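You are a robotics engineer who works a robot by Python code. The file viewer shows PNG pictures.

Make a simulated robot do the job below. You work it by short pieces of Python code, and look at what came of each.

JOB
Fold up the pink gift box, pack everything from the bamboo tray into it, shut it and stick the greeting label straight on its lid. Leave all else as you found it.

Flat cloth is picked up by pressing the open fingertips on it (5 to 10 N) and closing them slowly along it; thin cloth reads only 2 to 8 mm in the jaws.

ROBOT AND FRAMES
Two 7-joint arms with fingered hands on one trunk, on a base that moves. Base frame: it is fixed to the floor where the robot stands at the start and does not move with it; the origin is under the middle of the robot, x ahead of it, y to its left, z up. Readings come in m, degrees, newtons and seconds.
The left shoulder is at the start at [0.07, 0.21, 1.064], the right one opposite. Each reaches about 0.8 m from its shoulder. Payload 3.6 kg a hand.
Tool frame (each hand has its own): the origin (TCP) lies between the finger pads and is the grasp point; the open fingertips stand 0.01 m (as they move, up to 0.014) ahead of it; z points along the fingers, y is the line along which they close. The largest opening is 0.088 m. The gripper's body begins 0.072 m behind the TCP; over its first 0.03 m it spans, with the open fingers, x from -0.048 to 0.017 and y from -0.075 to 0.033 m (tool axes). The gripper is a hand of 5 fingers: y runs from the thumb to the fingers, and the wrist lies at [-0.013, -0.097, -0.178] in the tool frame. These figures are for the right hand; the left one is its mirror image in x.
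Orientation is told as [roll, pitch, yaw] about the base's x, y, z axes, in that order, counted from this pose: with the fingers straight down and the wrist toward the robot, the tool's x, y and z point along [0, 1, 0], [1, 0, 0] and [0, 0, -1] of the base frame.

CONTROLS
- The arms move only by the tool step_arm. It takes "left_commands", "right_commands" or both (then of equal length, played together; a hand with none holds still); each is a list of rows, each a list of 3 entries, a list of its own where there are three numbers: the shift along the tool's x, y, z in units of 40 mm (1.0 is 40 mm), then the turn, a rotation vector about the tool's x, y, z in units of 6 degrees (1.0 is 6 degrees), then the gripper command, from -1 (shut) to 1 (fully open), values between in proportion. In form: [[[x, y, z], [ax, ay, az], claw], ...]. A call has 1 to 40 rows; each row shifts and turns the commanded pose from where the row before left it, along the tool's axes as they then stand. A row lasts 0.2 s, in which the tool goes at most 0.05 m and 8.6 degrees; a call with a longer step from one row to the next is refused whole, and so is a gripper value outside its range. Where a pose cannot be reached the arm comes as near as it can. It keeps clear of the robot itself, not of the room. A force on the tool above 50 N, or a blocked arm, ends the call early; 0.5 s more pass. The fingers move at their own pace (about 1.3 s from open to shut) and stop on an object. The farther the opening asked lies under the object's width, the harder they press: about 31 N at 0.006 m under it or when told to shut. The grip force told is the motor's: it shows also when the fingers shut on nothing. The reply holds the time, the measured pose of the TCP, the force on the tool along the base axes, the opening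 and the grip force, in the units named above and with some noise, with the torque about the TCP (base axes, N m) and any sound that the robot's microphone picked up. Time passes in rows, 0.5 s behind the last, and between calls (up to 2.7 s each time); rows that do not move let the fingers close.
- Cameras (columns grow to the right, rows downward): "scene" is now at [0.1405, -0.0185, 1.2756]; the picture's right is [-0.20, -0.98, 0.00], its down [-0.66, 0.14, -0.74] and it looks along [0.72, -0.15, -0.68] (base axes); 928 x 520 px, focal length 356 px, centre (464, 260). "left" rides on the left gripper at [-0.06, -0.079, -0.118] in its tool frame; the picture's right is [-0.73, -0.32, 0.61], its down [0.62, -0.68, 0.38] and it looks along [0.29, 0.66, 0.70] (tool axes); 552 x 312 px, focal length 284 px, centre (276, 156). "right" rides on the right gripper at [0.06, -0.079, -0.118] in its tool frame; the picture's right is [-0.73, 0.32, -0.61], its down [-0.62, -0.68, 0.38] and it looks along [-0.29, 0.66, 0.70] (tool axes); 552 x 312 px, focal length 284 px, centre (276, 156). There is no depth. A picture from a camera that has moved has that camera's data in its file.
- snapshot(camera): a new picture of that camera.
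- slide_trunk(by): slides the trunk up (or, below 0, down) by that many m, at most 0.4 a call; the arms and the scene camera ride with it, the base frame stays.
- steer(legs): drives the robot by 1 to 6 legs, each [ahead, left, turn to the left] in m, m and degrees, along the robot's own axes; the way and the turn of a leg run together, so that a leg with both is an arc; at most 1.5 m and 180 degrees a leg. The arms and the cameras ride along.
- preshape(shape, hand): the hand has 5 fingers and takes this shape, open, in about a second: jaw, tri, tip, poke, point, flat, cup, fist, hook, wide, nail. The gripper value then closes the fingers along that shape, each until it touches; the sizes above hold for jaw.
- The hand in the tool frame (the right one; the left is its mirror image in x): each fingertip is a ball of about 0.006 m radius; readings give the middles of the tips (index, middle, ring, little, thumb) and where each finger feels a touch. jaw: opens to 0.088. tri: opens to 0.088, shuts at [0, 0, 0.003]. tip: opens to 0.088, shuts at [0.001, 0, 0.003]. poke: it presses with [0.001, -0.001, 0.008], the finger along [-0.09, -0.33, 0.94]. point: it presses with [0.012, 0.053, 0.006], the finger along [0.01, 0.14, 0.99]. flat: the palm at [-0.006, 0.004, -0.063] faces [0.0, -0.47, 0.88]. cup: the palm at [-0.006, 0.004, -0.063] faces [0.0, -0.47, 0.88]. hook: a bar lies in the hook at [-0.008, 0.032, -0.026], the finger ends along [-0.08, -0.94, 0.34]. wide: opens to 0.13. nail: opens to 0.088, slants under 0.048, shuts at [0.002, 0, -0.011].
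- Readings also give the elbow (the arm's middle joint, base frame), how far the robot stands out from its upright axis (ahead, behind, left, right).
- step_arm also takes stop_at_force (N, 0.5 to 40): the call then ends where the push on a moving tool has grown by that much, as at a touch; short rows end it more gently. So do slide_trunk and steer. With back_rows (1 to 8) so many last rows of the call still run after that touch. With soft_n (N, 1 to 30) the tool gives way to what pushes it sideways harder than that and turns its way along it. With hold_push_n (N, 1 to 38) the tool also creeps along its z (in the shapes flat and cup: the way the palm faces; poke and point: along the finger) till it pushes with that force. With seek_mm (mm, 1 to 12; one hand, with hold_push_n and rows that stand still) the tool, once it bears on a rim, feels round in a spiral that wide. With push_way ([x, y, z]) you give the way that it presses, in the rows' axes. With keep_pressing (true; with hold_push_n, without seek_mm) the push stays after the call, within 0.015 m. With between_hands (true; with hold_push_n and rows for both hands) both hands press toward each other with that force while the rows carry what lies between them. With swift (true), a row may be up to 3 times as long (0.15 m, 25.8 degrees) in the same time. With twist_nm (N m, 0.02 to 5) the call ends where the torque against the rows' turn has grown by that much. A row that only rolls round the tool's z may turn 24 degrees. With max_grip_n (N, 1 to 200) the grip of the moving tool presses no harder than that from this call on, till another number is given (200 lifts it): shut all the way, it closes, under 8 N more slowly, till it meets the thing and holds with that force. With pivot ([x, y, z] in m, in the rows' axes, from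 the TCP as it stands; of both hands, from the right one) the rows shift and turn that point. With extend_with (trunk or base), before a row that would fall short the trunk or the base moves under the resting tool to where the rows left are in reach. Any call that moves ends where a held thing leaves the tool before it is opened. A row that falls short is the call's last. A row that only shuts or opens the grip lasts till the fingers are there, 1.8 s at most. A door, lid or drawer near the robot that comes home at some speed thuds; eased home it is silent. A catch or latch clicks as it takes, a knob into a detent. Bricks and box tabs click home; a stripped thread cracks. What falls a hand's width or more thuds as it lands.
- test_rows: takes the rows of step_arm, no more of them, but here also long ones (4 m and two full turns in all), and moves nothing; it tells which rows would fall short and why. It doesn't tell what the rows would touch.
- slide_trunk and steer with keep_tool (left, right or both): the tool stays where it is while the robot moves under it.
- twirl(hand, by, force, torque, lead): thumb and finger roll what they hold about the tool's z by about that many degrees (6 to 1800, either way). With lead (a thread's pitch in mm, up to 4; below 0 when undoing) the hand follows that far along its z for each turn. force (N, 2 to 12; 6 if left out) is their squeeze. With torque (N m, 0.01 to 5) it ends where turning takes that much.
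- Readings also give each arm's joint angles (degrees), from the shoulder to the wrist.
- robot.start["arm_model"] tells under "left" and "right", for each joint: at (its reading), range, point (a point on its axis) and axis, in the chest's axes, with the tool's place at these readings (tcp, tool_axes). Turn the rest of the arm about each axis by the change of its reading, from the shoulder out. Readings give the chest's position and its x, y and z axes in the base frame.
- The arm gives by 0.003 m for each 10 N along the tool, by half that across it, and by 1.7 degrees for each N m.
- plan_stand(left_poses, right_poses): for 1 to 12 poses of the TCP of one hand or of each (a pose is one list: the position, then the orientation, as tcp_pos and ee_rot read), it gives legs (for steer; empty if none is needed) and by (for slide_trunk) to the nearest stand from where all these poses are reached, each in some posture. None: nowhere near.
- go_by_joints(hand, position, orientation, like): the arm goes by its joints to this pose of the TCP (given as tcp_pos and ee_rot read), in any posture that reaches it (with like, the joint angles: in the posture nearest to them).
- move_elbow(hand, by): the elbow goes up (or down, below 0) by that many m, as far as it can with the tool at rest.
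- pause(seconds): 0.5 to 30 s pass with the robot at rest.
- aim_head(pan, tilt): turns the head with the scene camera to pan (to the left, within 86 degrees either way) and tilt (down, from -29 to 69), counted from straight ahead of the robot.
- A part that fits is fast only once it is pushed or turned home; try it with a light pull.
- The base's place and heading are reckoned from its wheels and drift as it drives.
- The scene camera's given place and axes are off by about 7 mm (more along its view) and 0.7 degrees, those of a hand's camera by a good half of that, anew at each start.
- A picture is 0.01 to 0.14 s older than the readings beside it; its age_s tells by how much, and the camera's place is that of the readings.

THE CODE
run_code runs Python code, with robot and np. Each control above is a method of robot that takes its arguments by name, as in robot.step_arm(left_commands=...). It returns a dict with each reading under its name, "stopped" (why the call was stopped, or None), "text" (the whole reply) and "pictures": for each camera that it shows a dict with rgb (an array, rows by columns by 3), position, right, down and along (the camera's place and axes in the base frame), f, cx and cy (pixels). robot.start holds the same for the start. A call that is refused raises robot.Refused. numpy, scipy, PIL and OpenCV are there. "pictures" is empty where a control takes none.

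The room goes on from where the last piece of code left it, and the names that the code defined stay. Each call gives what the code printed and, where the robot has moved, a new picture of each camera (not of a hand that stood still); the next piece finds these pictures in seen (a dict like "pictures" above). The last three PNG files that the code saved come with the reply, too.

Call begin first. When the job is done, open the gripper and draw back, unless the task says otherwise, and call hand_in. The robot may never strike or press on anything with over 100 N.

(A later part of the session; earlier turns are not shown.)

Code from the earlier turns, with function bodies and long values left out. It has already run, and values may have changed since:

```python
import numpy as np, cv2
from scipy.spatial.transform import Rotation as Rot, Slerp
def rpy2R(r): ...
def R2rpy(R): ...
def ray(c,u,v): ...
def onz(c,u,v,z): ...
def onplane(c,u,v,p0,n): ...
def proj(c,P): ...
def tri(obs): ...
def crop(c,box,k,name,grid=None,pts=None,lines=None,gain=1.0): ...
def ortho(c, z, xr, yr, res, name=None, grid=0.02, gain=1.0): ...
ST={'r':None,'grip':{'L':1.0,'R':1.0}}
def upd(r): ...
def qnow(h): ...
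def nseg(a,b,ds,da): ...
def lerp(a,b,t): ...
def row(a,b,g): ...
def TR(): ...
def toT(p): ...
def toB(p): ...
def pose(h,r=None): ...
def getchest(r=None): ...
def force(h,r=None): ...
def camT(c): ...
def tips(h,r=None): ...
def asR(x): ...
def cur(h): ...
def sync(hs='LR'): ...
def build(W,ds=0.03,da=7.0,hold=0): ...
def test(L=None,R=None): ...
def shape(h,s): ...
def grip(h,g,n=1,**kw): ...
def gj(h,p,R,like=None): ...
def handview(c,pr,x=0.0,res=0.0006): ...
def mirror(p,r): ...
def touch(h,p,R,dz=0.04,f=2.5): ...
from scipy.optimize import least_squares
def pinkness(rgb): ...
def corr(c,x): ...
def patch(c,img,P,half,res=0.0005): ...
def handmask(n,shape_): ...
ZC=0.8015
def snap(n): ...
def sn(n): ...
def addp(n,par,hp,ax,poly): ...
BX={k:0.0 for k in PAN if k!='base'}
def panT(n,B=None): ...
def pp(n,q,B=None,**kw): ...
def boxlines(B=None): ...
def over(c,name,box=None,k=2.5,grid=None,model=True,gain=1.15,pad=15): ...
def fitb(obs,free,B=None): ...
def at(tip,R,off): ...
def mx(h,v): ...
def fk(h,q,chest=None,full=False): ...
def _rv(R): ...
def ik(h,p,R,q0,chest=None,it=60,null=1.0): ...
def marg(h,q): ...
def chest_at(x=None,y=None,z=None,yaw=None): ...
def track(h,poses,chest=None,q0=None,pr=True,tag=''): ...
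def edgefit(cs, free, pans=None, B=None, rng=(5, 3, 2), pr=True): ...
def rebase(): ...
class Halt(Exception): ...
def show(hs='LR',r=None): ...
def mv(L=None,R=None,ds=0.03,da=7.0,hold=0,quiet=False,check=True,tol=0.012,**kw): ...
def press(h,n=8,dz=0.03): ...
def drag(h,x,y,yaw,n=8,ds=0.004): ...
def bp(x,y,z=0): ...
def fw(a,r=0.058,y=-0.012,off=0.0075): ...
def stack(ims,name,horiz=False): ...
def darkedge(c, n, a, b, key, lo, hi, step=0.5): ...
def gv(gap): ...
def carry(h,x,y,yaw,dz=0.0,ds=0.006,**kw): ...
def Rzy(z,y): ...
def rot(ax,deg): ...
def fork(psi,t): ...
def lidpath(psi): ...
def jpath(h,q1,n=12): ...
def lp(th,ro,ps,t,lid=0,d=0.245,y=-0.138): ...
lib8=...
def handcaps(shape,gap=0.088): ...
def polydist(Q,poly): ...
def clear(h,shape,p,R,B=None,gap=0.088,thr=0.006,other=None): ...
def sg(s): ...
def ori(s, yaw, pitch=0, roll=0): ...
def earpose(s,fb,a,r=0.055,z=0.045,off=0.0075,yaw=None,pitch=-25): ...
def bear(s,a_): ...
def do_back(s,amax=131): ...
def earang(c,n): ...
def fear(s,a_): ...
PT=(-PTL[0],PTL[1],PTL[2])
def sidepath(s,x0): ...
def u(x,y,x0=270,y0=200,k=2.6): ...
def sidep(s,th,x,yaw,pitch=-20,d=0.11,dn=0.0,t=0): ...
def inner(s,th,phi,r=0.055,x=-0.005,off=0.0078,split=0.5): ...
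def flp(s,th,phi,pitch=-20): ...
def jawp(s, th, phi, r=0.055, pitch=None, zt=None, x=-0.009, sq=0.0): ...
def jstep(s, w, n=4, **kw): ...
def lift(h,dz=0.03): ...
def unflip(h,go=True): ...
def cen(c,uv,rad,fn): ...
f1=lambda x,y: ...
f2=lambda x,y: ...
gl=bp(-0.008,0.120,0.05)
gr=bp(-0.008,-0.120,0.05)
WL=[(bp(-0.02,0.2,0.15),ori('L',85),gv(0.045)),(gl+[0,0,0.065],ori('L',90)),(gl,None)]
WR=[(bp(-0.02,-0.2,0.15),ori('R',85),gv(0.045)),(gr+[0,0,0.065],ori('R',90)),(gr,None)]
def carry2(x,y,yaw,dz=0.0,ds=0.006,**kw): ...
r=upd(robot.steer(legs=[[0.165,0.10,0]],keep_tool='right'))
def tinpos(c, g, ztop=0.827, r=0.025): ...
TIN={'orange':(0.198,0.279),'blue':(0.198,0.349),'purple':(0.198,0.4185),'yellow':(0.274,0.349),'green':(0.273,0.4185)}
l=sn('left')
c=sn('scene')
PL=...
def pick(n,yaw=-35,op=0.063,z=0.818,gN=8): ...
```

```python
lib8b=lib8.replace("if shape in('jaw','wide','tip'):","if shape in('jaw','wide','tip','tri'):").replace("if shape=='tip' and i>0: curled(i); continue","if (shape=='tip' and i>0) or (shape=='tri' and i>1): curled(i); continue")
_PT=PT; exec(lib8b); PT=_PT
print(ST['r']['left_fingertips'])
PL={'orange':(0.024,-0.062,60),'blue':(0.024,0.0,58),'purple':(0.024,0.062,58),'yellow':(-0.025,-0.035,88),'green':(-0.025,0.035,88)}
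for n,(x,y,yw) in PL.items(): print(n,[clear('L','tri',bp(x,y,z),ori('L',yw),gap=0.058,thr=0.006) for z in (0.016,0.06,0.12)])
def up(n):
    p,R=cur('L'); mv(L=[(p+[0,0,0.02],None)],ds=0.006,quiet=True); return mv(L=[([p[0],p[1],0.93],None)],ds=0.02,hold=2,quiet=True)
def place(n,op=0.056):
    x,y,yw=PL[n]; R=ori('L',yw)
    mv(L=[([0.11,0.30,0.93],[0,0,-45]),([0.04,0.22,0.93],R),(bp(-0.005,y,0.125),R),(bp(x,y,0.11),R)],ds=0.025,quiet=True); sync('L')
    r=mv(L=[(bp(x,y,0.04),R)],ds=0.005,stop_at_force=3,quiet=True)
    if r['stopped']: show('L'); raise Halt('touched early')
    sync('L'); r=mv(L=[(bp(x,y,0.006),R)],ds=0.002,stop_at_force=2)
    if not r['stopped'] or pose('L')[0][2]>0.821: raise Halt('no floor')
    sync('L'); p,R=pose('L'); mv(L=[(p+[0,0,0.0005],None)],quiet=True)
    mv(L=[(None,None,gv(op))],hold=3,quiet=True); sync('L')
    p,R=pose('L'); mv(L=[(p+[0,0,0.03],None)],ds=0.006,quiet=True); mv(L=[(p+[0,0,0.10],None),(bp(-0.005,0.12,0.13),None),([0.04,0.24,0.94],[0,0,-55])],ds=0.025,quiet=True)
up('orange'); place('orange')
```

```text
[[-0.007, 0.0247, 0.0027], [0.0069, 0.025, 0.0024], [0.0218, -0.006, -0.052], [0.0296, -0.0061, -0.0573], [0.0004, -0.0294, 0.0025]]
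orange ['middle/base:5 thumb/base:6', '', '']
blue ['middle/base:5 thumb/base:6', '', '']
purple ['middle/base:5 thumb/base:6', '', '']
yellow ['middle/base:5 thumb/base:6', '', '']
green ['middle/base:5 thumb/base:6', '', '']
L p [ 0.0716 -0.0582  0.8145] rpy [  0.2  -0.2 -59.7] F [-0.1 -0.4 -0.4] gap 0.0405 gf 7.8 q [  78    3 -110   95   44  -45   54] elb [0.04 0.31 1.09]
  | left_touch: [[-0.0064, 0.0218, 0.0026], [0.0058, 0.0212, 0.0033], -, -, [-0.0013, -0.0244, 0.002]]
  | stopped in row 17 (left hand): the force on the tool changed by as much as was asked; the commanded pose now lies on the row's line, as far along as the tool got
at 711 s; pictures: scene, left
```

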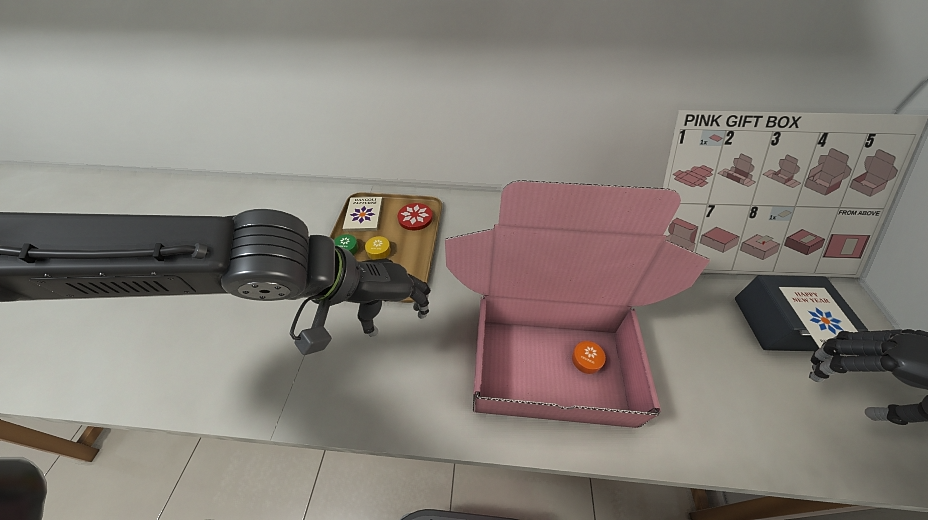

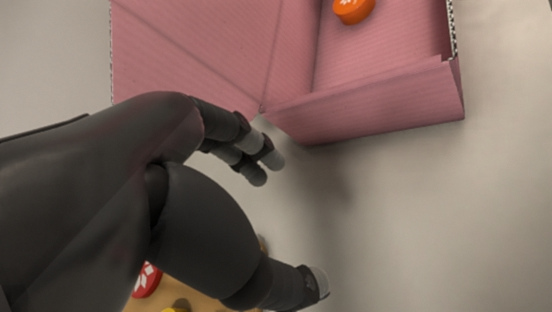

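```python
c=sn('scene'); print(tinpos(c,bp(0.024,-0.062),0.825),bp(0.024,-0.062))
def pick(n,yaw=-35,op=0.063,z=0.818,gN=8):
    x,y=TIN[n]
    mv(L=[([0.10,0.32,0.935],[0,0,-45],gv(op)),([x,y,0.90],[0,0,yaw])],quiet=True); sync('L')
    mv(L=[([x,y,0.85],[0,0,yaw])],ds=0.02,quiet=True); sync('L')
    r=mv(L=[([x,y,z],[0,0,yaw])],ds=0.004,stop_at_force=3,quiet=True)
    if r['stopped']: show('L'); raise Halt('touched on the way down')
    r=mv(L=[(None,None,-1)],hold=4,max_grip_n=gN)
    if not 0.038<r['left_finger_gap']<0.054: raise Halt('bad grip')
    up(n)
for n,yw in (('blue',-35),('purple',-35)):
    pick(n,yw); place(n)
    c=snap('scene'); print(n,tinpos(c,bp(*PL[n][:2]),0.825),bp(*PL[n][:2]))
```

```text
[ 0.0681 -0.0582  0.0253] [ 0.0713 -0.06    0.8015]
L p [0.1997 0.351  0.8168] rpy [ -0.   -0.1 -35.1] Fm [ 0.  -0.1  0.1] gap 0.0405 gf 8.2 q [  88   57 -118   98   72  -24   17] elb [-0.08  0.57  1.14]
  | left_touch: [[-0.0072, 0.0222, 0.0023], [0.0065, 0.0209, 0.0033], -, -, [0.0002, -0.0244, 0.0026]]
L p [0.0717 0.0027 0.8144] rpy [  0.    0.1 -57.9] F [ 1.  -0.1  1. ] gap 0.0403 gf 8.3 q [  78   14 -110  104   40  -46   55] elb [0.03 0.37 1.09]
  | left_touch: [[-0.0074, 0.0217, 0.0034], [0.0064, 0.0229, 0.003], -, -, [-0.0001, -0.0242, 0.0019]]
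  | stopped in row 16 (left hand): the force on the tool changed by as much as was asked; the commanded pose now lies on the row's line, as far along as the tool got
blue [0.0675 0.0036 0.0256] [0.0713 0.002  0.8015]
L p [0.1986 0.4201 0.8177] rpy [  0.    0.  -34.9] Fm [ 0.  -0.   0.1] gap 0.0413 gf 7.9 q [  83   65 -111   93   92  -26  -11] elb [-0.12  0.59  1.13]
  | left_touch: [[-0.0071, 0.0223, 0.0034], [0.0055, 0.0222, 0.0027], -, -, [-0.0006, -0.0247, 0.0022]]
L p [0.07   0.0629 0.8165] rpy [ -0.   -0.1 -57.9] F [-0.   0.3 -0.3] gap 0.0408 gf 7.2 q [  76   26 -108  113   39  -45   50] elb [0.01 0.43 1.09]
  | left_touch: [[-0.0073, 0.0216, 0.0035], [0.0074, 0.0216, 0.0031], -, -, [0.0, -0.0251, 0.0024]]
  | stopped in row 16 (left hand): the force on the tool changed by as much as was asked; the commanded pose now lies on the row's line, as far along as the tool got
purple [0.0664 0.0654 0.0256] [0.0712 0.064  0.8015]
at 771 s; pictures: scene
```

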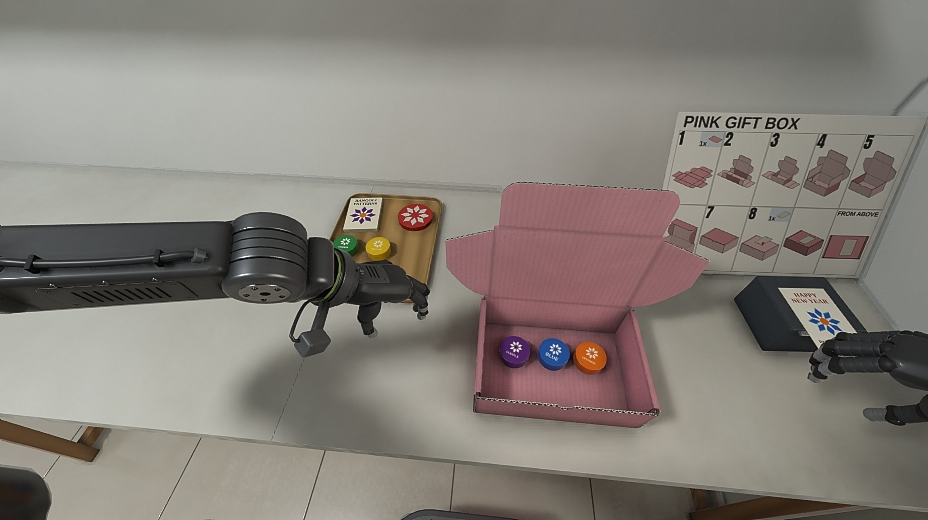

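```python
PL['yellow']=(-0.025,-0.034,88); PL['green']=(-0.025,0.035,88)
for n,yw in (('yellow',-30),('green',-25)):
    pick(n,yw); place(n)
    c=snap('scene'); print(n,tinpos(c,bp(*PL[n][:2]),0.825),bp(*PL[n][:2]))
mv(L=[([0.12,0.38,0.96],[0,0,-30],1.0),([0.30,0.47,0.93],[0,0,0])],quiet=True)
l=snap('left'); upd(robot.aim_head(pan=15,tilt=42)); c=snap('scene'); upd(robot.aim_head(pan=5,tilt=50))
stack([ortho(l,0.812,(0.28,0.48),(0.22,0.50),0.0004,None,grid=0.02,gain=1.2),ortho(c,0.812,(0.28,0.48),(0.22,0.50),0.0004,None,grid=0.02,gain=1.2)],'a.png',True)
```

```text
L p [0.2755 0.3494 0.8173] rpy [  0.3   0.2 -30.3] Fm [ 0.1 -0.3  0.1] gap 0.0406 gf 8.4 q [  81   47 -108   79   84  -28    6] elb [-0.04  0.53  1.12]
  | left_touch: [[-0.0067, 0.0218, 0.0027], [0.0057, 0.0198, 0.0023], -, -, [-0.0003, -0.0261, 0.0022]]
  err L [ 2.5 -2.2 -1. ] mm 0.1 deg
L p [ 0.0238 -0.0316  0.8151] rpy [ -0.3   0.  -88.3] F [-0.4 -0.6 -0.2] gap 0.0393 gf 8.1 q [  81    8 -112  101   66  -33   15] elb [0.04 0.34 1.1 ]
  | left_touch: [[-0.0069, 0.0218, 0.0034], [0.0064, 0.02, 0.0034], -, -, [-0.0011, -0.0261, 0.002]]
  | stopped in row 16 (left hand): the force on the tool changed by as much as was asked; the commanded pose now lies on the row's line, as far along as the tool got
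yellow [ 0.0166 -0.0259  0.0288] [ 0.0223 -0.032   0.8015]
L p [0.2732 0.4193 0.8179] rpy [  0.1  -0.1 -24.9] Fm [-0.   0.1 -0.1] gap 0.0405 gf 8.1 q [  81   53 -109   76   92  -26   -2] elb [-0.06  0.55  1.12]
  | left_touch: [[-0.0052, 0.0228, 0.0017], [0.0071, 0.0205, 0.0029], -, -, [-0.0015, -0.0245, 0.0024]]
L p [0.0224 0.0369 0.8154] rpy [  0.2   0.5 -88.1] F [-0.9  0.7  0.5] gap 0.0396 gf 8.5 q [  83   20 -115  111   63  -31   14] elb [0.03 0.4  1.12]
  | left_touch: [[-0.0056, 0.0213, 0.0025], [0.0063, 0.0215, 0.0034], -, -, [-0.0002, -0.0243, 0.0019]]
  | stopped in row 15 (left hand): the force on the tool changed by as much as was asked; the commanded pose now lies on the row's line, as far along as the tool got
green [0.02   0.041  0.0257] [0.0222 0.037  0.8015]
  err L [-0.1  2.9 -1.5] mm 0.5 deg
at 838 s; pictures: scene, left, a.png
```

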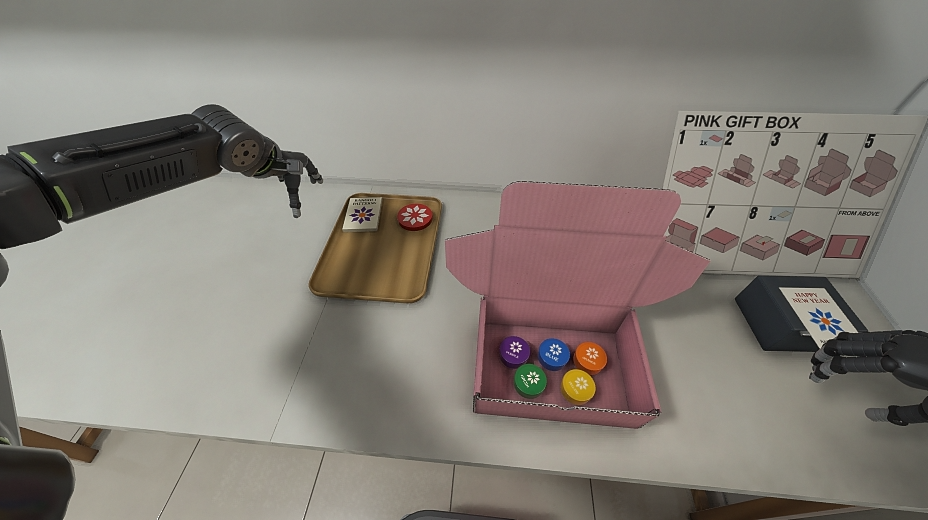

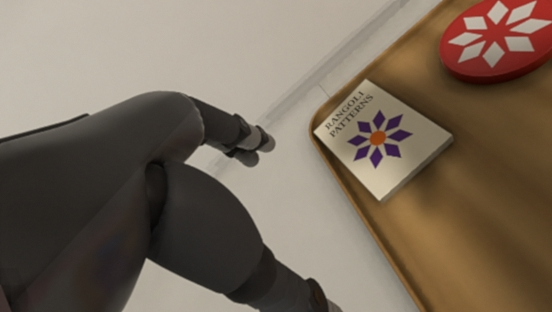

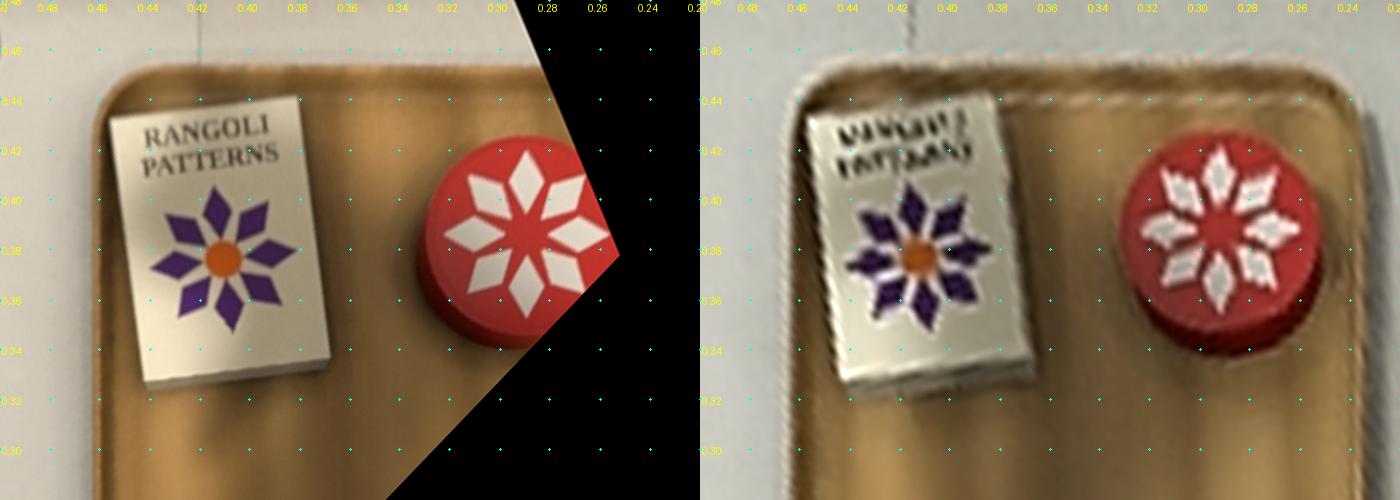

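```python
shape('L','flat'); sync('L')
FLL=np.array(ST['r']['left_fingertips'][1]); print(ST['r']['left_fingertips'])
Rb=rpy2R([0,-8,0])
mv(L=[at([0.375,0.412,0.86],Rb,FLL),at([0.375,0.412,0.832],Rb,FLL)],ds=0.015,quiet=True); sync('L')
r=mv(L=[at([0.375,0.412,0.808],Rb,FLL)],ds=0.001,stop_at_force=2); print(tips('L')[:3])
if not r['stopped']: raise Halt('no touch')
p,R=pose('L')
r=mv(L=[(p+[-0.03,-0.008,0],None)],ds=0.003,hold_push_n=2.5,push_way=[float(v) for v in R.T@[0,0,-1]])
c=snap('scene'); l=snap('left')
stack([ortho(l,0.812,(0.14,0.48),(0.22,0.50),0.0006,None,grid=0.02,gain=1.2),ortho(c,0.812,(0.14,0.48),(0.22,0.50),0.0006,None,grid=0.02,gain=1.2)],'a.png',True)
```

```text
[[-0.0091, 0.0773, -0.0156], [0.0092, 0.087, -0.0145], [0.0267, 0.0765, -0.0158], [0.0476, 0.0562, -0.0228], [-0.0417, 0.0429, -0.0383]]
L p [0.2917 0.4013 0.7876] rpy [ 0.  -8.5  0. ] F [-0.6 -1.4  1.4] gap 0.0806 gf 0.1 q [  76   49 -109   81   31  -31   75] elb [-0.05  0.53  1.1 ]
  | left_touch: [-, [0.0103, 0.089, -0.0134], -, -, -]
  | stopped in row 21 (left hand): the force on the tool changed by as much as was asked; the commanded pose now lies on the row's line, as far along as the tool got
[[0.3691 0.3913 0.8205]
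 [0.3782 0.4107 0.8175]
 [0.3686 0.4287 0.8197]]
L p [0.2617 0.3923 0.7884] rpy [-0.1 -8.6  0. ] F [0.4 0.1 2.6] gap 0.0806 gf 0.0 q [  73   53 -106   90   25  -35   80] elb [-0.07  0.55  1.09]
  | left_touch: [-, [0.009, 0.0893, -0.0133], -, -, -]
at 849 s; pictures: scene, left, a.png
```

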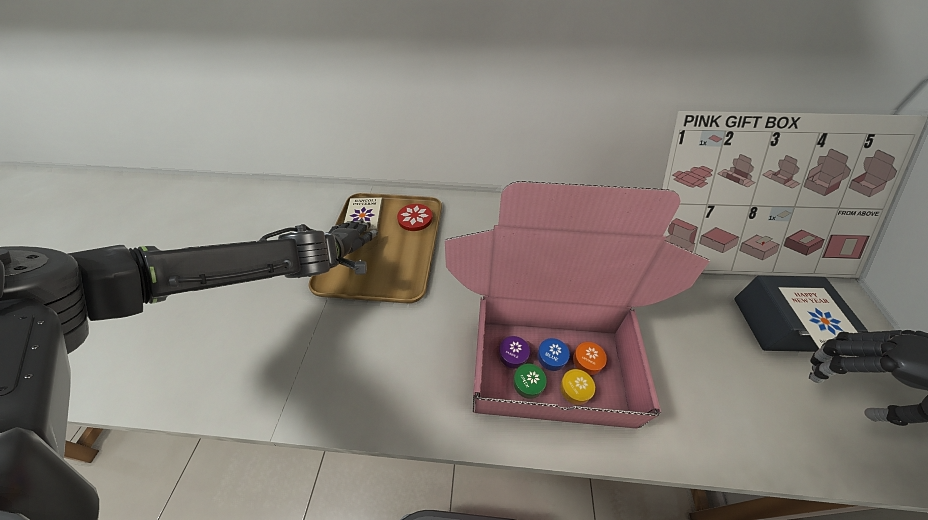

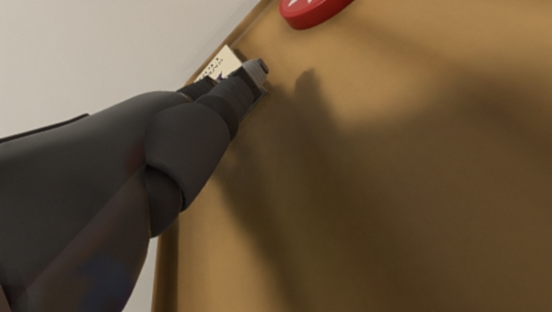

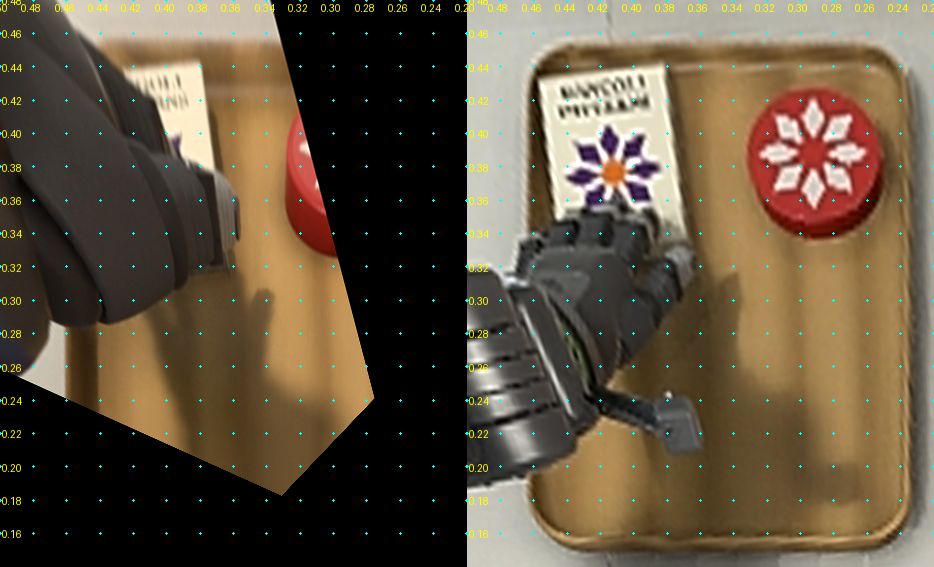

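```python
lift('L',0.05)
mv(L=[([0.25,0.38,0.93],[0,0,0])],quiet=True)
shape('L','tri')
r=upd(robot.slide_trunk(by=-0.06,keep_tool='both')); sync(); show(); print(getchest()[0])
l=snap('left'); c=snap('scene')
def discpos(c,g,ztop,r=0.04):
    o=np.array(ortho(c,ztop,(g[0]-0.06,g[0]+0.06),(g[1]-0.06,g[1]+0.06),0.00025,None,grid=None)).astype(np.float32)
    d=((o[...,0]-o[...,1])/(o.sum(-1)+10)).astype(np.float32); aw=np.array(g[:2])-c['position'][:2]; a0=np.arctan2(aw[1],aw[0]); P=[]
    for a_ in a0+np.radians(np.arange(-85,86,5)):
        t=np.arange(0.0345,0.048,0.0002); v=cv2.remap(d,(240-t*np.sin(a_)/0.00025).astype(np.float32)[None],(240-t*np.cos(a_)/0.00025).astype(np.float32)[None],cv2.INTER_LINEAR)[0]
        i=np.argmax(v<0.5*(v[-8:].mean()+v[:8].max())); P.append([t[i]*np.cos(a_),t[i]*np.sin(a_)])
    P=np.array(P); s=least_squares(lambda x:np.hypot(*(P-x[:2]).T)-x[2],[0,0,r],loss='cauchy',f_scale=0.0004)
    return np.r_[np.array(g[:2])+s.x[:2],s.x[2]]
for z in (0.812,0.815): print(z,discpos(l,(0.387,0.29),z),discpos(c,(0.387,0.29),z))
for yw in (-15,10,25,35): track('L',[([0.386,0.29,0.9],[0,0,yw]),([0.386,0.29,0.812],[0,0,yw])],q0=qnow('L'),tag=str(yw))
stack([ortho(l,0.814,(0.31,0.47),(0.22,0.38),0.0003,None,grid=0.01,gain=1.2),ortho(c,0.814,(0.31,0.47),(0.22,0.38),0.0003,None,grid=0.01,gain=1.2)],'a.png',True)
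```

```text
L p [0.2494 0.3815 0.9295] rpy [0.1 0.  0.1] F [ 0.4 -0.3  0.7] gap 0.0808 gf 0.1 q [ 101   58 -104  102   66  -59   52] elb [-0.08  0.57  1.13]
R p [-0.0287 -0.2802  0.9809] rpy [-0.3 -9.7 50.1] F [-0.2  0.1 -0.3] gap 0.0433 gf 0.1 q [107 119 -93 124 123 -70 -47] elb [-0.39 -0.38  1.07]
[-0.333   0.1103  1.1071]
0.812 [0.3869 0.2907 0.0399] [0.3879 0.2924 0.0396]
0.815 [0.3844 0.2911 0.0392] [0.3852 0.2914 0.0391]
-15 L score 34 ['34/j6', '42/j6'] q0 [  91   26 -100   53   87  -47   15] elb [0.02 0.43 1.11] [0.03 0.41 1.06]
10 L score 25 ['25/j6', '34/j6'] q0 [  93   23 -103   56   70  -56   53] elb [0.03 0.41 1.12] [0.03 0.4  1.07]
25 L score 17 ['17/j6', '25/j6'] q0 [  93   19 -105   52   66  -64   68] elb [0.03 0.39 1.12] [0.04 0.37 1.07]
35 L score 14 ['14/j6', '22/j6'] q0 [  95   14 -111   48   70  -67   77] elb [0.04 0.37 1.12] [0.04 0.35 1.07]
at 855 s; pictures: scene, left, a.png
```

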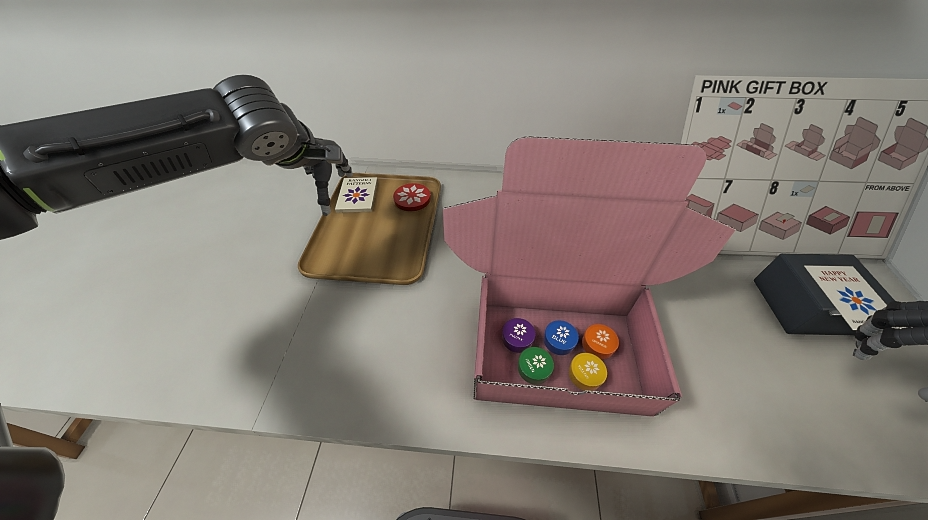

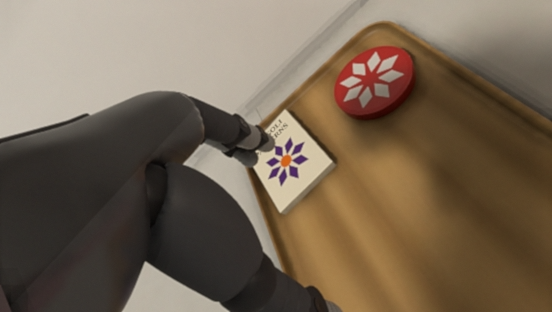

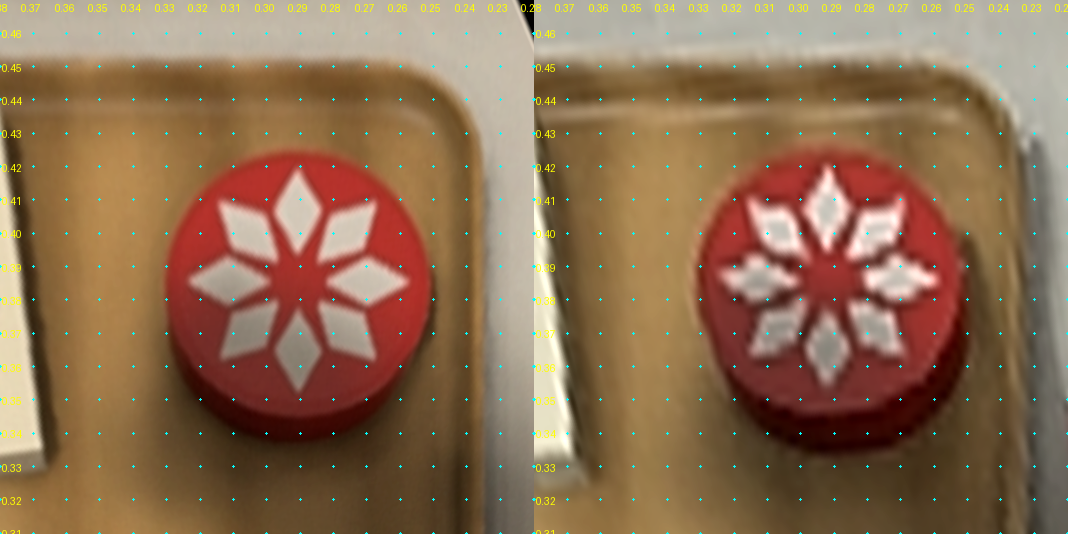

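```python
DC=np.array([0.3855,0.2905])
mv(L=[([DC[0],DC[1],0.89],[0,0,25],1.0),([DC[0],DC[1],0.84],None)],ds=0.02,hold=3); 
print(ST['r']['left_fingertips'])
tp=tips('L'); print(np.linalg.norm(tp[:,:2]-DC,axis=1)-0.006,tp[:,2])
```

```text
L p [0.3869 0.2869 0.8393] rpy [-0.2  0.1 24.8] Fm [ 0.2 -0.1 -0.2] gap 0.0808 gf 0.1 q [  86   18 -102   50   60  -60   70] elb [0.03 0.39 1.08]
  err L [ 1.4 -3.6 -0.7] mm 0.3 deg
[[-0.0078, 0.0499, 0.0009], [0.0082, 0.0498, 0.003], [0.0212, -0.005, -0.0453], [0.0306, -0.0066, -0.0523], [0.0005, -0.0494, 0.0009]]
[0.045  0.0438 0.0123 0.0218 0.0437] [0.8383 0.8362 0.8845 0.8915 0.8385]
at 860 s; pictures: scene, left
```

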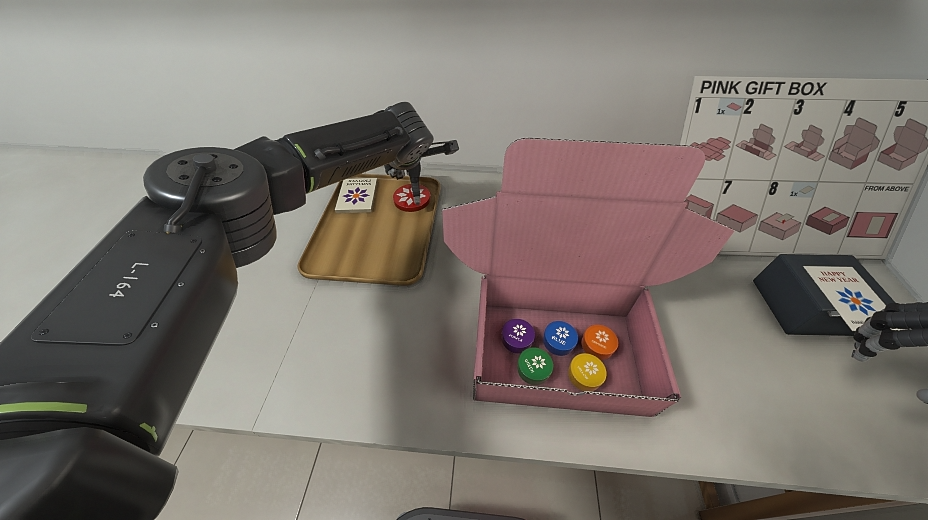

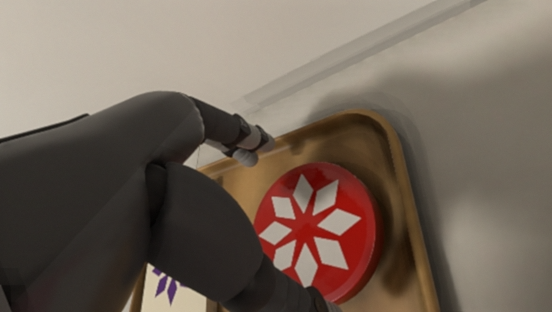

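```python
sync('L'); mv(L=[([DC[0],DC[1],0.828],[0,0,25])],ds=0.006,hold=1,quiet=True); sync('L')
r=mv(L=[([DC[0],DC[1],0.806],None)],ds=0.0015,stop_at_force=2); print(tips('L')[:,2])
if pose('L')[0][2]>0.8165: raise Halt('high')
sync('L'); p,R=pose('L'); mv(L=[(p+[0,0,0.0005],None)],quiet=True)
r=mv(L=[(None,None,-1)],hold=4,max_grip_n=10); print(tips('L')[:,2])
if not 0.066<r['left_finger_gap']<0.082: raise Halt('bad grip')
sync('L'); p,R=pose('L'); mv(L=[(p+[0,0,0.02],None)],ds=0.004,hold=2)
```

```text
L p [0.3857 0.2922 0.8138] rpy [ 0.1 -0.4 25.3] F [ 0.1 -0.2  0.4] gap 0.0809 gf 0.1 q [  85   17 -107   49   62  -57   73] elb [0.03 0.38 1.07]
  | left_touch: [-, [0.0091, 0.0513, 0.0099], -, -, -]
  | stopped in row 13 (left hand): the force on the tool changed by as much as was asked; the commanded pose now lies on the row's line, as far along as the tool got
[0.8132 0.8121 0.8591 0.8661 0.8126]
L p [0.3857 0.2919 0.8143] rpy [ 0.1 -0.4 25.1] Fm [ 0.1 -0.1  1.6] gap 0.0759 gf 10.0 q [  86   17 -107   49   62  -57   72] elb [0.03 0.38 1.07]
  | left_touch: [[-0.007, 0.041, -0.0023], [0.0067, 0.0432, 0.0064], -, -, [0.0001, -0.0358, 0.0009]]
[0.8122 0.8103 0.8656 0.8712 0.811 ]
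L p [0.3844 0.2909 0.8323] rpy [ 0.2 -0.1 25.2] Fm [ 0.3 -0.2 -0.3] gap 0.0745 gf 9.4 q [  87   18 -106   51   62  -59   72] elb [0.04 0.39 1.08]
  | left_touch: [[-0.007, 0.0409, -0.0015], [0.0063, 0.0409, 0.0046], -, -, [-0.0005, -0.0366, 0.0011]]
at 870 s; pictures: scene, left
```

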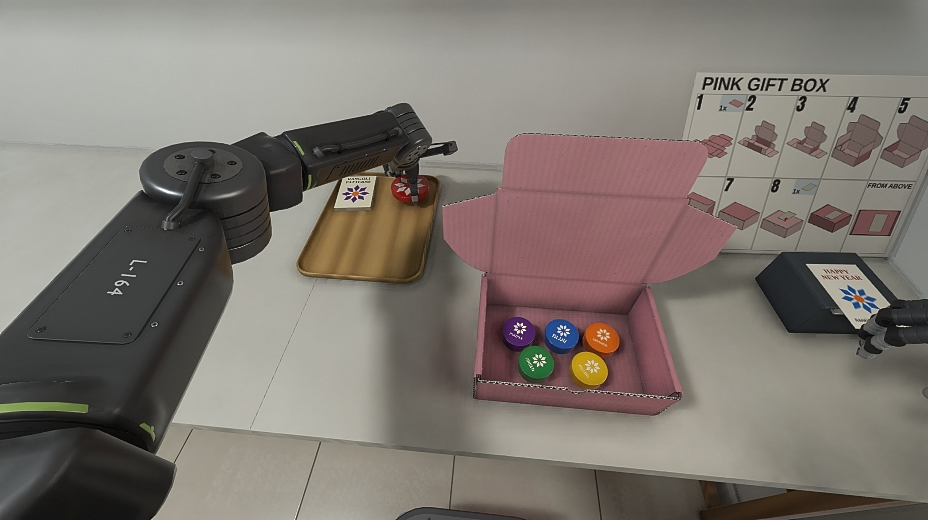

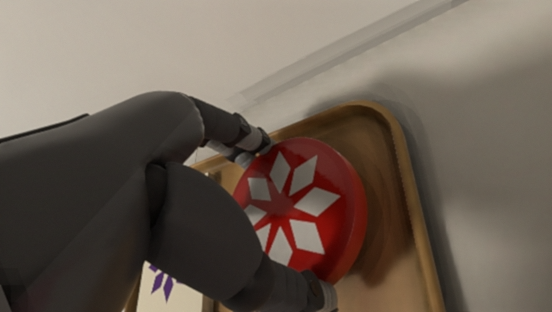

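```python
l=sn('left'); c=sn('scene')
stack([crop(l,(220,120,390,300),4,None,grid=20,gain=1.4),crop(c,(380,160,445,220),10,None,gain=1.4)],'a.png',True)
print(ST['r']['left_fingertips'])
```

```text
[[-0.0084, 0.0453, 0.0036], [0.0066, 0.0456, 0.0027], [0.0215, -0.004, -0.055], [0.0308, -0.0043, -0.06], [-0.0009, -0.0406, 0.0034]]
at 870 s; pictures: a.png
```

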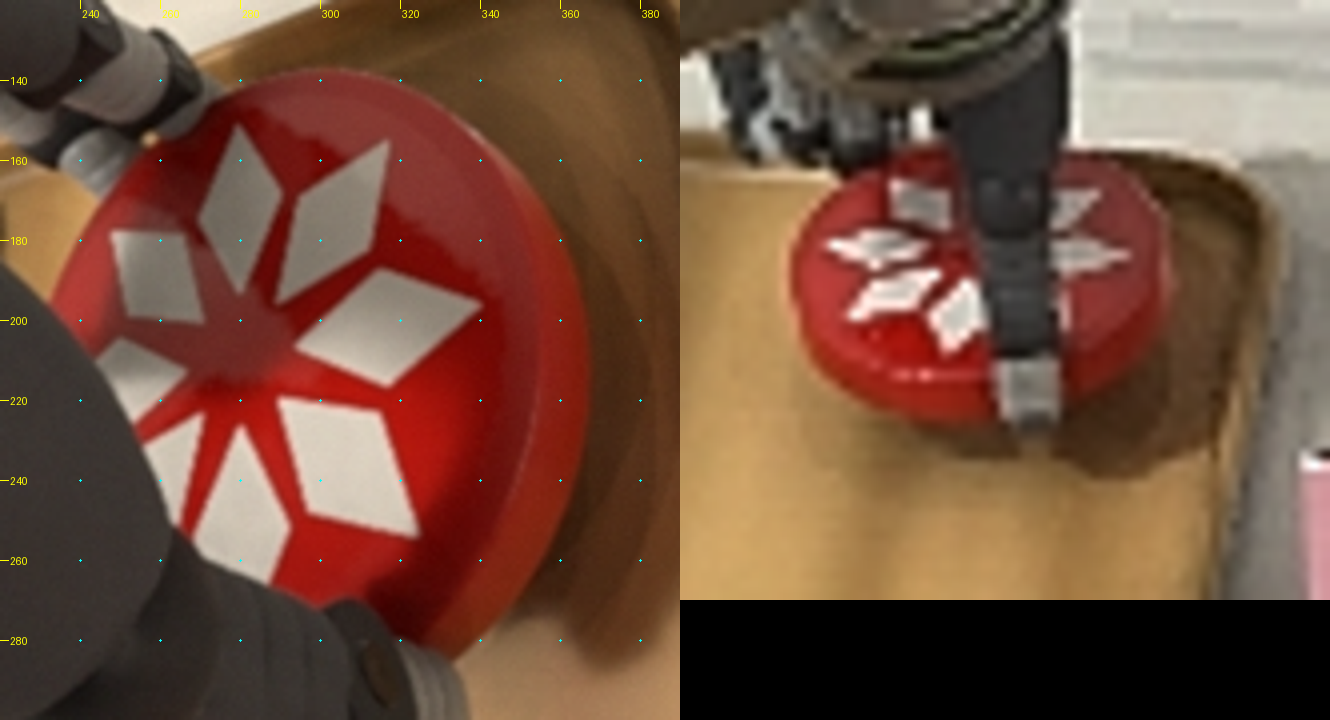

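```python
ou=[(110,231),(240,125),(389,140),(483,305),(420,539)]; inn=[(204,324),(241,295),(276,305),(294,347),(277,396),(241,425),(204,412),(187,371)]
uv=np.array([(220+a/4,120+b/4) for a,b in ou+inn])
def f(x):
    an=np.radians(45-45*np.r_[np.arange(5),np.arange(8)]); rr=np.r_[[0.033]*5,[x[6]]*8]
    P=np.c_[rr*np.cos(an),rr*np.sin(an),0*an]@Rot.from_rotvec(x[3:6]).as_matrix().T+x[:3]
    return (proj(l,P)-uv).ravel()
s=least_squares(f,[0.385,0.29,0.833,0,0,0,0.0085],x_scale=0.001); print(s.x,np.degrees(s.x[3:6]),abs(s.fun).max())
p,R=pose('L'); print(R.T@(s.x[:3]-p))
```

```text
[ 0.3869  0.2905  0.8348 -0.0036 -0.0173  0.002   0.0082] [-0.204  -0.9924  0.114 ] 0.4571367666214883
[-0.0014  0.002  -0.0025]
at 870 s; pictures: none, as the robot has not moved
```

```python
p,R=cur('L'); mv(L=[([p[0],p[1]+0.01,0.90],None),([0.26,0.33,0.935],[0,0,-10]),([0.12,0.31,0.935],[0,0,-50])],ds=0.02,da=5,quiet=True)
def place2(x,y,yw,zc,op,shp='tri',gap=0.085):
    R=ori('L',yw); print([clear('L',shp,bp(x,y,z),R,gap=gap,thr=0.006) for z in (zc,0.07,0.12)])
    mv(L=[([0.045,0.22,0.935],R),(bp(0.0,y,0.13),R),(bp(x,y,0.11),R)],ds=0.02,da=5,quiet=True); sync('L')
    r=mv(L=[(bp(x,y,zc+0.018),R)],ds=0.005,stop_at_force=3,quiet=True)
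    if r['stopped']: show('L'); raise Halt('touched early')
    sync('L'); r=mv(L=[(bp(x,y,zc-0.008),R)],ds=0.0015,stop_at_force=2)
    if not r['stopped'] or pose('L')[0][2]>ZC+zc+0.006: raise Halt('no floor')
    sync('L'); p,R=pose('L'); mv(L=[(p+[0,0,0.001],None)],quiet=True)
    mv(L=[(None,None,gv(op))],hold=3,quiet=True); sync('L')
    p,R=pose('L'); mv(L=[(p+[0,0,0.02],None)],ds=0.005,quiet=True); mv(L=[(p+[0,0,0.085],None),(bp(-0.005,0.12,0.135),None),([0.045,0.24,0.94],[0,0,-60])],ds=0.025,quiet=True)
place2(0.010,-0.050,78,0.033,0.088)
```

```text
['', '', '']
L p [ 0.0585 -0.0483  0.8368] rpy [  0.1   0.  -78. ] F [-0.2  1.2  0.3] gap 0.0747 gf 9.6 q [  89    7 -106  102   70  -40   26] elb [0.04 0.33 1.09]
  | left_touch: [[-0.0069, 0.0415, 0.0003], [0.0067, 0.0411, 0.0045], -, -, [-0.001, -0.0367, 0.0011]]
  | stopped in row 14 (left hand): the force on the tool changed by as much as was asked; the commanded pose now lies on the row's line, as far along as the tool got
  err L [-1.2 -0.3 -3. ] mm 0.1 deg
  err L [-1.3 -0.4 -2.9] mm 0.0 deg
at 893 s; pictures: scene, left
```

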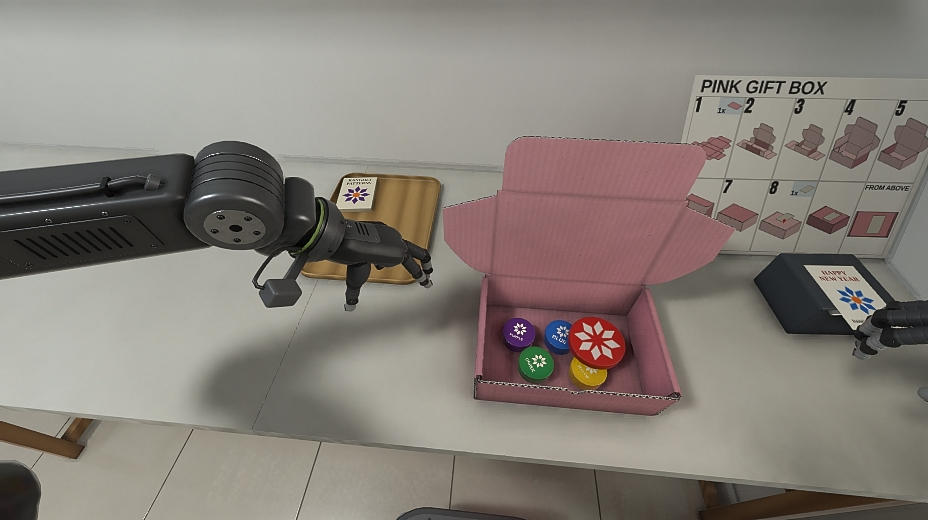

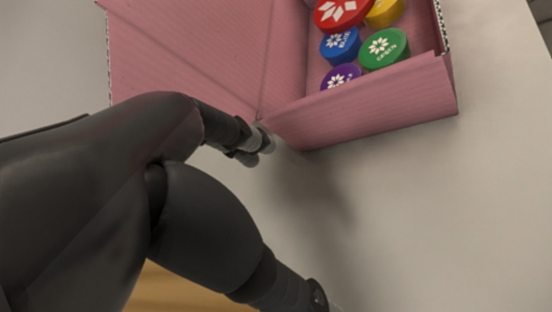

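```python
sync('L'); mv(L=[([0.12,0.34,0.935],[0,0,-35]),([0.25,0.47,0.89],[0,-3,0])],quiet=True)
shape('L','point'); sync('L'); mv(L=[([0.27,0.50,0.865],[0,-3,5])],quiet=True,hold=2)
l=snap('left'); c=snap('scene'); print(ST['r']['left_fingertips'],tips('L')[0])
stack([ortho(l,0.8115,(0.28,0.46),(0.35,0.48),0.0003,None,grid=0.01,gain=1.3),ortho(c,0.8115,(0.28,0.46),(0.35,0.48),0.0003,None,grid=0.01,gain=1.3)],'a.png',True)
```

```text
[[-0.0117, 0.0524, 0.0002], [0.0083, -0.0054, -0.0491], [0.0207, -0.008, -0.053], [0.0304, -0.0081, -0.0552], [-0.0147, 0.0262, -0.0214]] [0.3226 0.4931 0.8688]
at 899 s; pictures: scene, left, a.png
```

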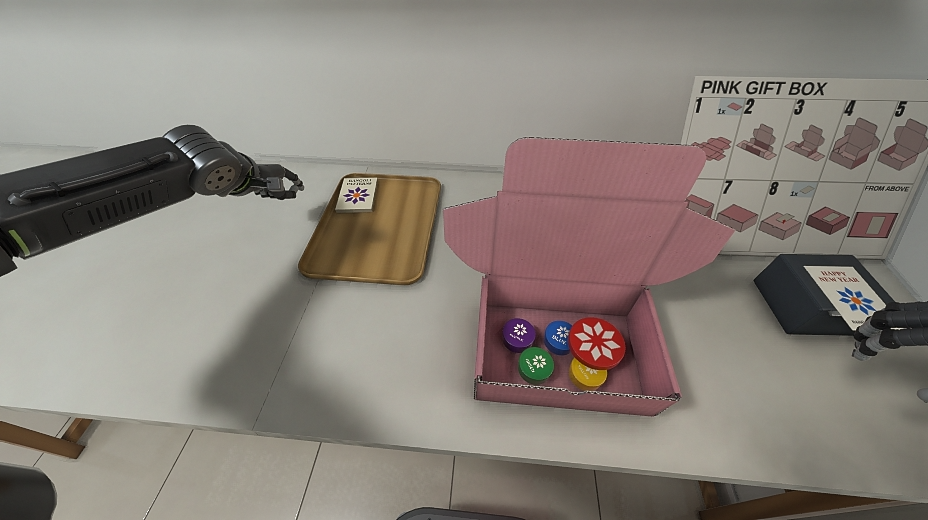

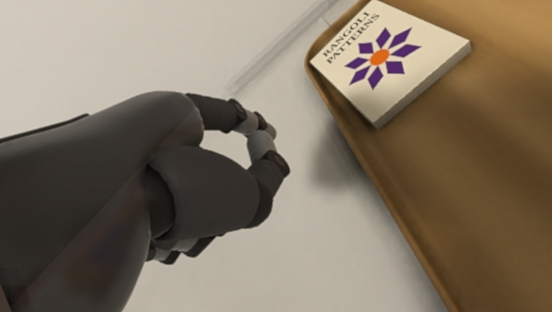

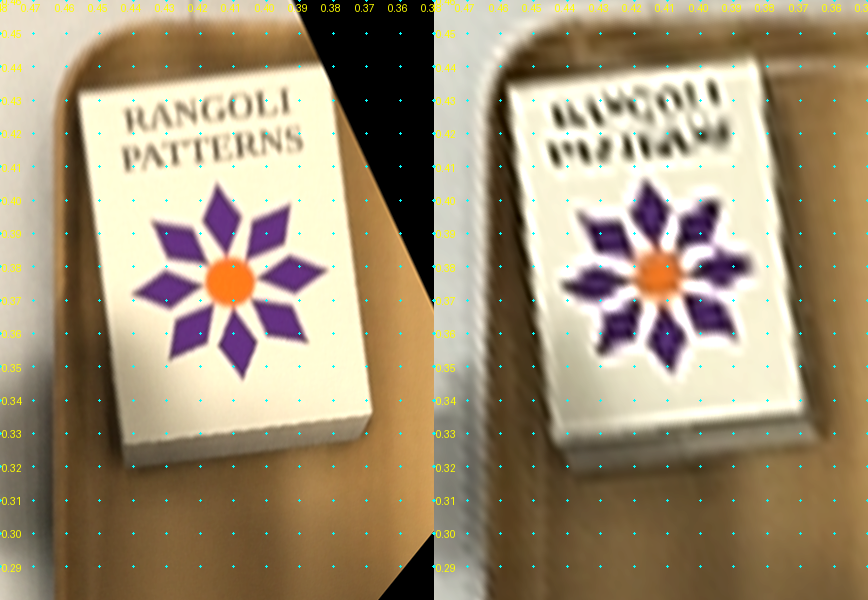

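```python
PL_=np.array(ST['r']['left_fingertips'][0]); Rp=rpy2R([0,-3,0])
def ft(x,y,z,R=None): return at([x,y,z],Rp if R is None else R,PL_)
mv(L=[ft(0.315,0.449,0.85),ft(0.315,0.449,0.826)],ds=0.012,quiet=True); sync('L')
r=mv(L=[ft(0.315,0.449,0.804)],ds=0.001,stop_at_force=1.8); print(tips('L')[0])
if not r['stopped']: raise Halt('no touch')
sync('L'); z=tips('L')[0][2]+0.0012
r=mv(L=[ft(0.315,0.4495,z),ft(0.341,0.4505,z)],ds=0.0015,stop_at_force=3); print(tips('L')[0])
if r['stopped']: raise Halt('blocked')
r=mv(L=[ft(0.341,0.44,z),ft(0.343,0.418,z)],ds=0.002,stop_at_force=4); print(tips('L')[0])
c=snap('scene'); l=snap('left')
stack([ortho(l,0.8125,(0.28,0.47),(0.30,0.48),0.0004,None,grid=0.02,gain=1.3),ortho(c,0.8125,(0.28,0.47),(0.30,0.48),0.0004,None,grid=0.02,gain=1.3)],'a.png',True)
```

```text
L p [0.2627 0.4601 0.8063] rpy [-0.4 -2.7 -0.2] F [ 0.  -0.6  0.9] gap 0.0 gf 0.0 q [  86   62 -108   90   57  -36   48] elb [-0.1   0.58  1.09]
  | left_touch: [[-0.0111, 0.0526, 0.005], -, -, -, -]
  | stopped in row 21 (left hand): the force on the tool changed by as much as was asked; the commanded pose now lies on the row's line, as far along as the tool got
[0.3163 0.4493 0.8089]
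L p [0.2878 0.4646 0.8054] rpy [ 0.1 -3.3  0.4] F [ 0.6 -1.2  0.3] gap 0.0805 gf 0.1 q [  85   58 -107   83   60  -35   45] elb [-0.08  0.57  1.08]
  | left_touch: [[-0.0115, 0.0523, 0.0049], -, -, -, -]
[0.3397 0.453  0.8085]
L p [0.2894 0.4317 0.8058] rpy [ 0.1 -3.3  0.4] F [0.1 0.2 0.2] gap 0.0805 gf 0.0 q [  85   55 -106   85   56  -38   51] elb [-0.07  0.56  1.08]
  | left_touch: [[-0.015, 0.0539, 0.0008], -, -, -, -]
[0.3413 0.4201 0.8089]
at 914 s; pictures: scene, left, a.png
```

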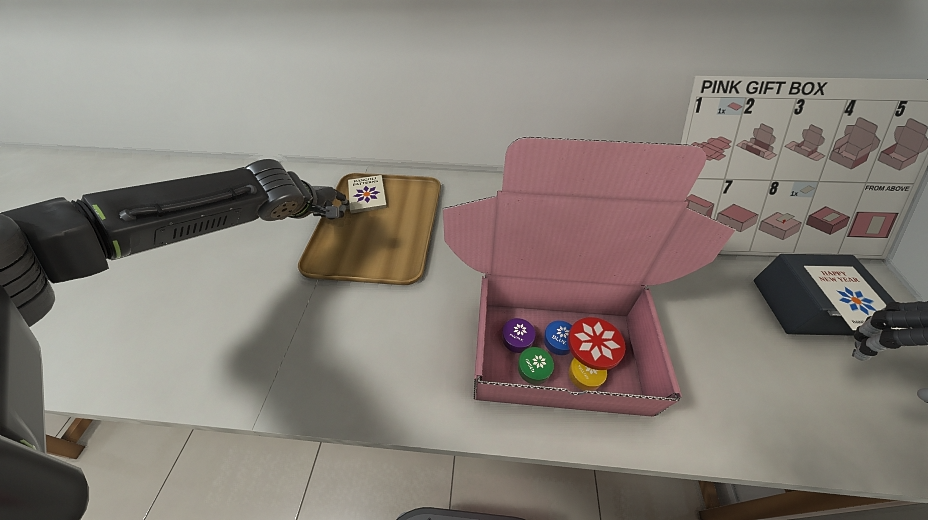

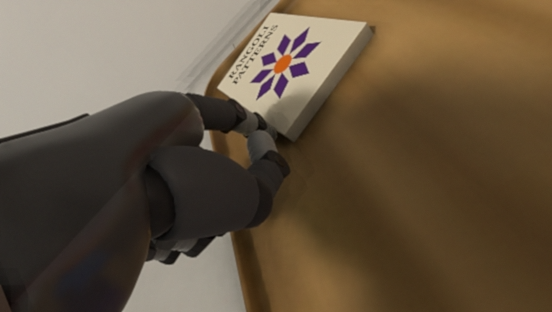

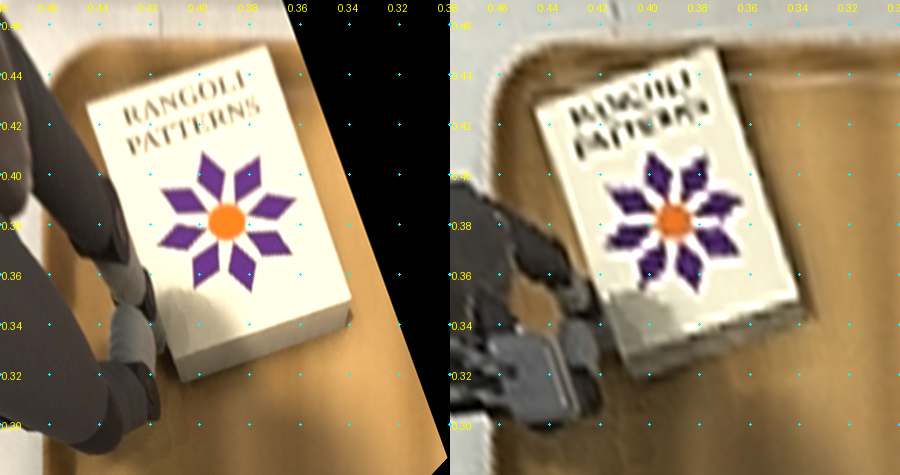

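```python
sync('L')
mv(L=[ft(0.341,0.426,0.812),ft(0.341,0.426,0.84),ft(0.4415,0.429,0.84),ft(0.4415,0.429,0.826)],ds=0.012,quiet=True); sync('L')
r=mv(L=[ft(0.4415,0.429,0.805)],ds=0.001,stop_at_force=1.8); print(tips('L')[0])
t=tips('L')[0]
if t[2]>0.8145: raise Halt('sits high')
sync('L'); z=max(t[2]+0.0005,0.8105)
r=mv(L=[ft(t[0]-0.008,t[1]-0.004,z),ft(t[0]-0.02,t[1]-0.011,0.8105),ft(t[0]-0.10,t[1]-0.058,0.8105)],ds=0.003,stop_at_force=4); print(tips('L')[0])
sync('L'); t=tips('L')[0]; mv(L=[ft(t[0]+0.005,t[1]+0.003,t[2]+0.002),ft(t[0]+0.005,t[1]+0.003,0.87),ft(0.25,0.46,0.92)],ds=0.015,quiet=True)
shape('L','tri'); c=snap('scene'); l=snap('left')
stack([ortho(l,0.8125,(0.20,0.40),(0.25,0.45),0.0004,None,grid=0.02,gain=1.2),ortho(c,0.8125,(0.20,0.40),(0.25,0.45),0.0004,None,grid=0.02,gain=1.2)],'a.png',True)
```

```text
L p [0.3892 0.4408 0.8053] rpy [-0.1 -3.2 -0.2] F [-0.9 -0.7  1.3] gap 0.0805 gf 0.0 q [ 80  34 -98  43  85 -35  15] elb [-0.    0.47  1.06]
  | left_touch: [[-0.0122, 0.0515, 0.0051], -, -, -, -]
  | stopped in row 22 (left hand): the force on the tool changed by as much as was asked; the commanded pose now lies on the row's line, as far along as the tool got
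[0.441  0.4287 0.8083]
L p [0.2887 0.3817 0.8066] rpy [-0.  -2.7  0.3] F [0.2 0.1 0. ] gap 0.0805 gf 0.1 q [  85   51 -105   88   52  -44   59] elb [-0.05  0.54  1.07]
[0.3417 0.3707 0.8086]
at 936 s; pictures: scene, left, a.png
```

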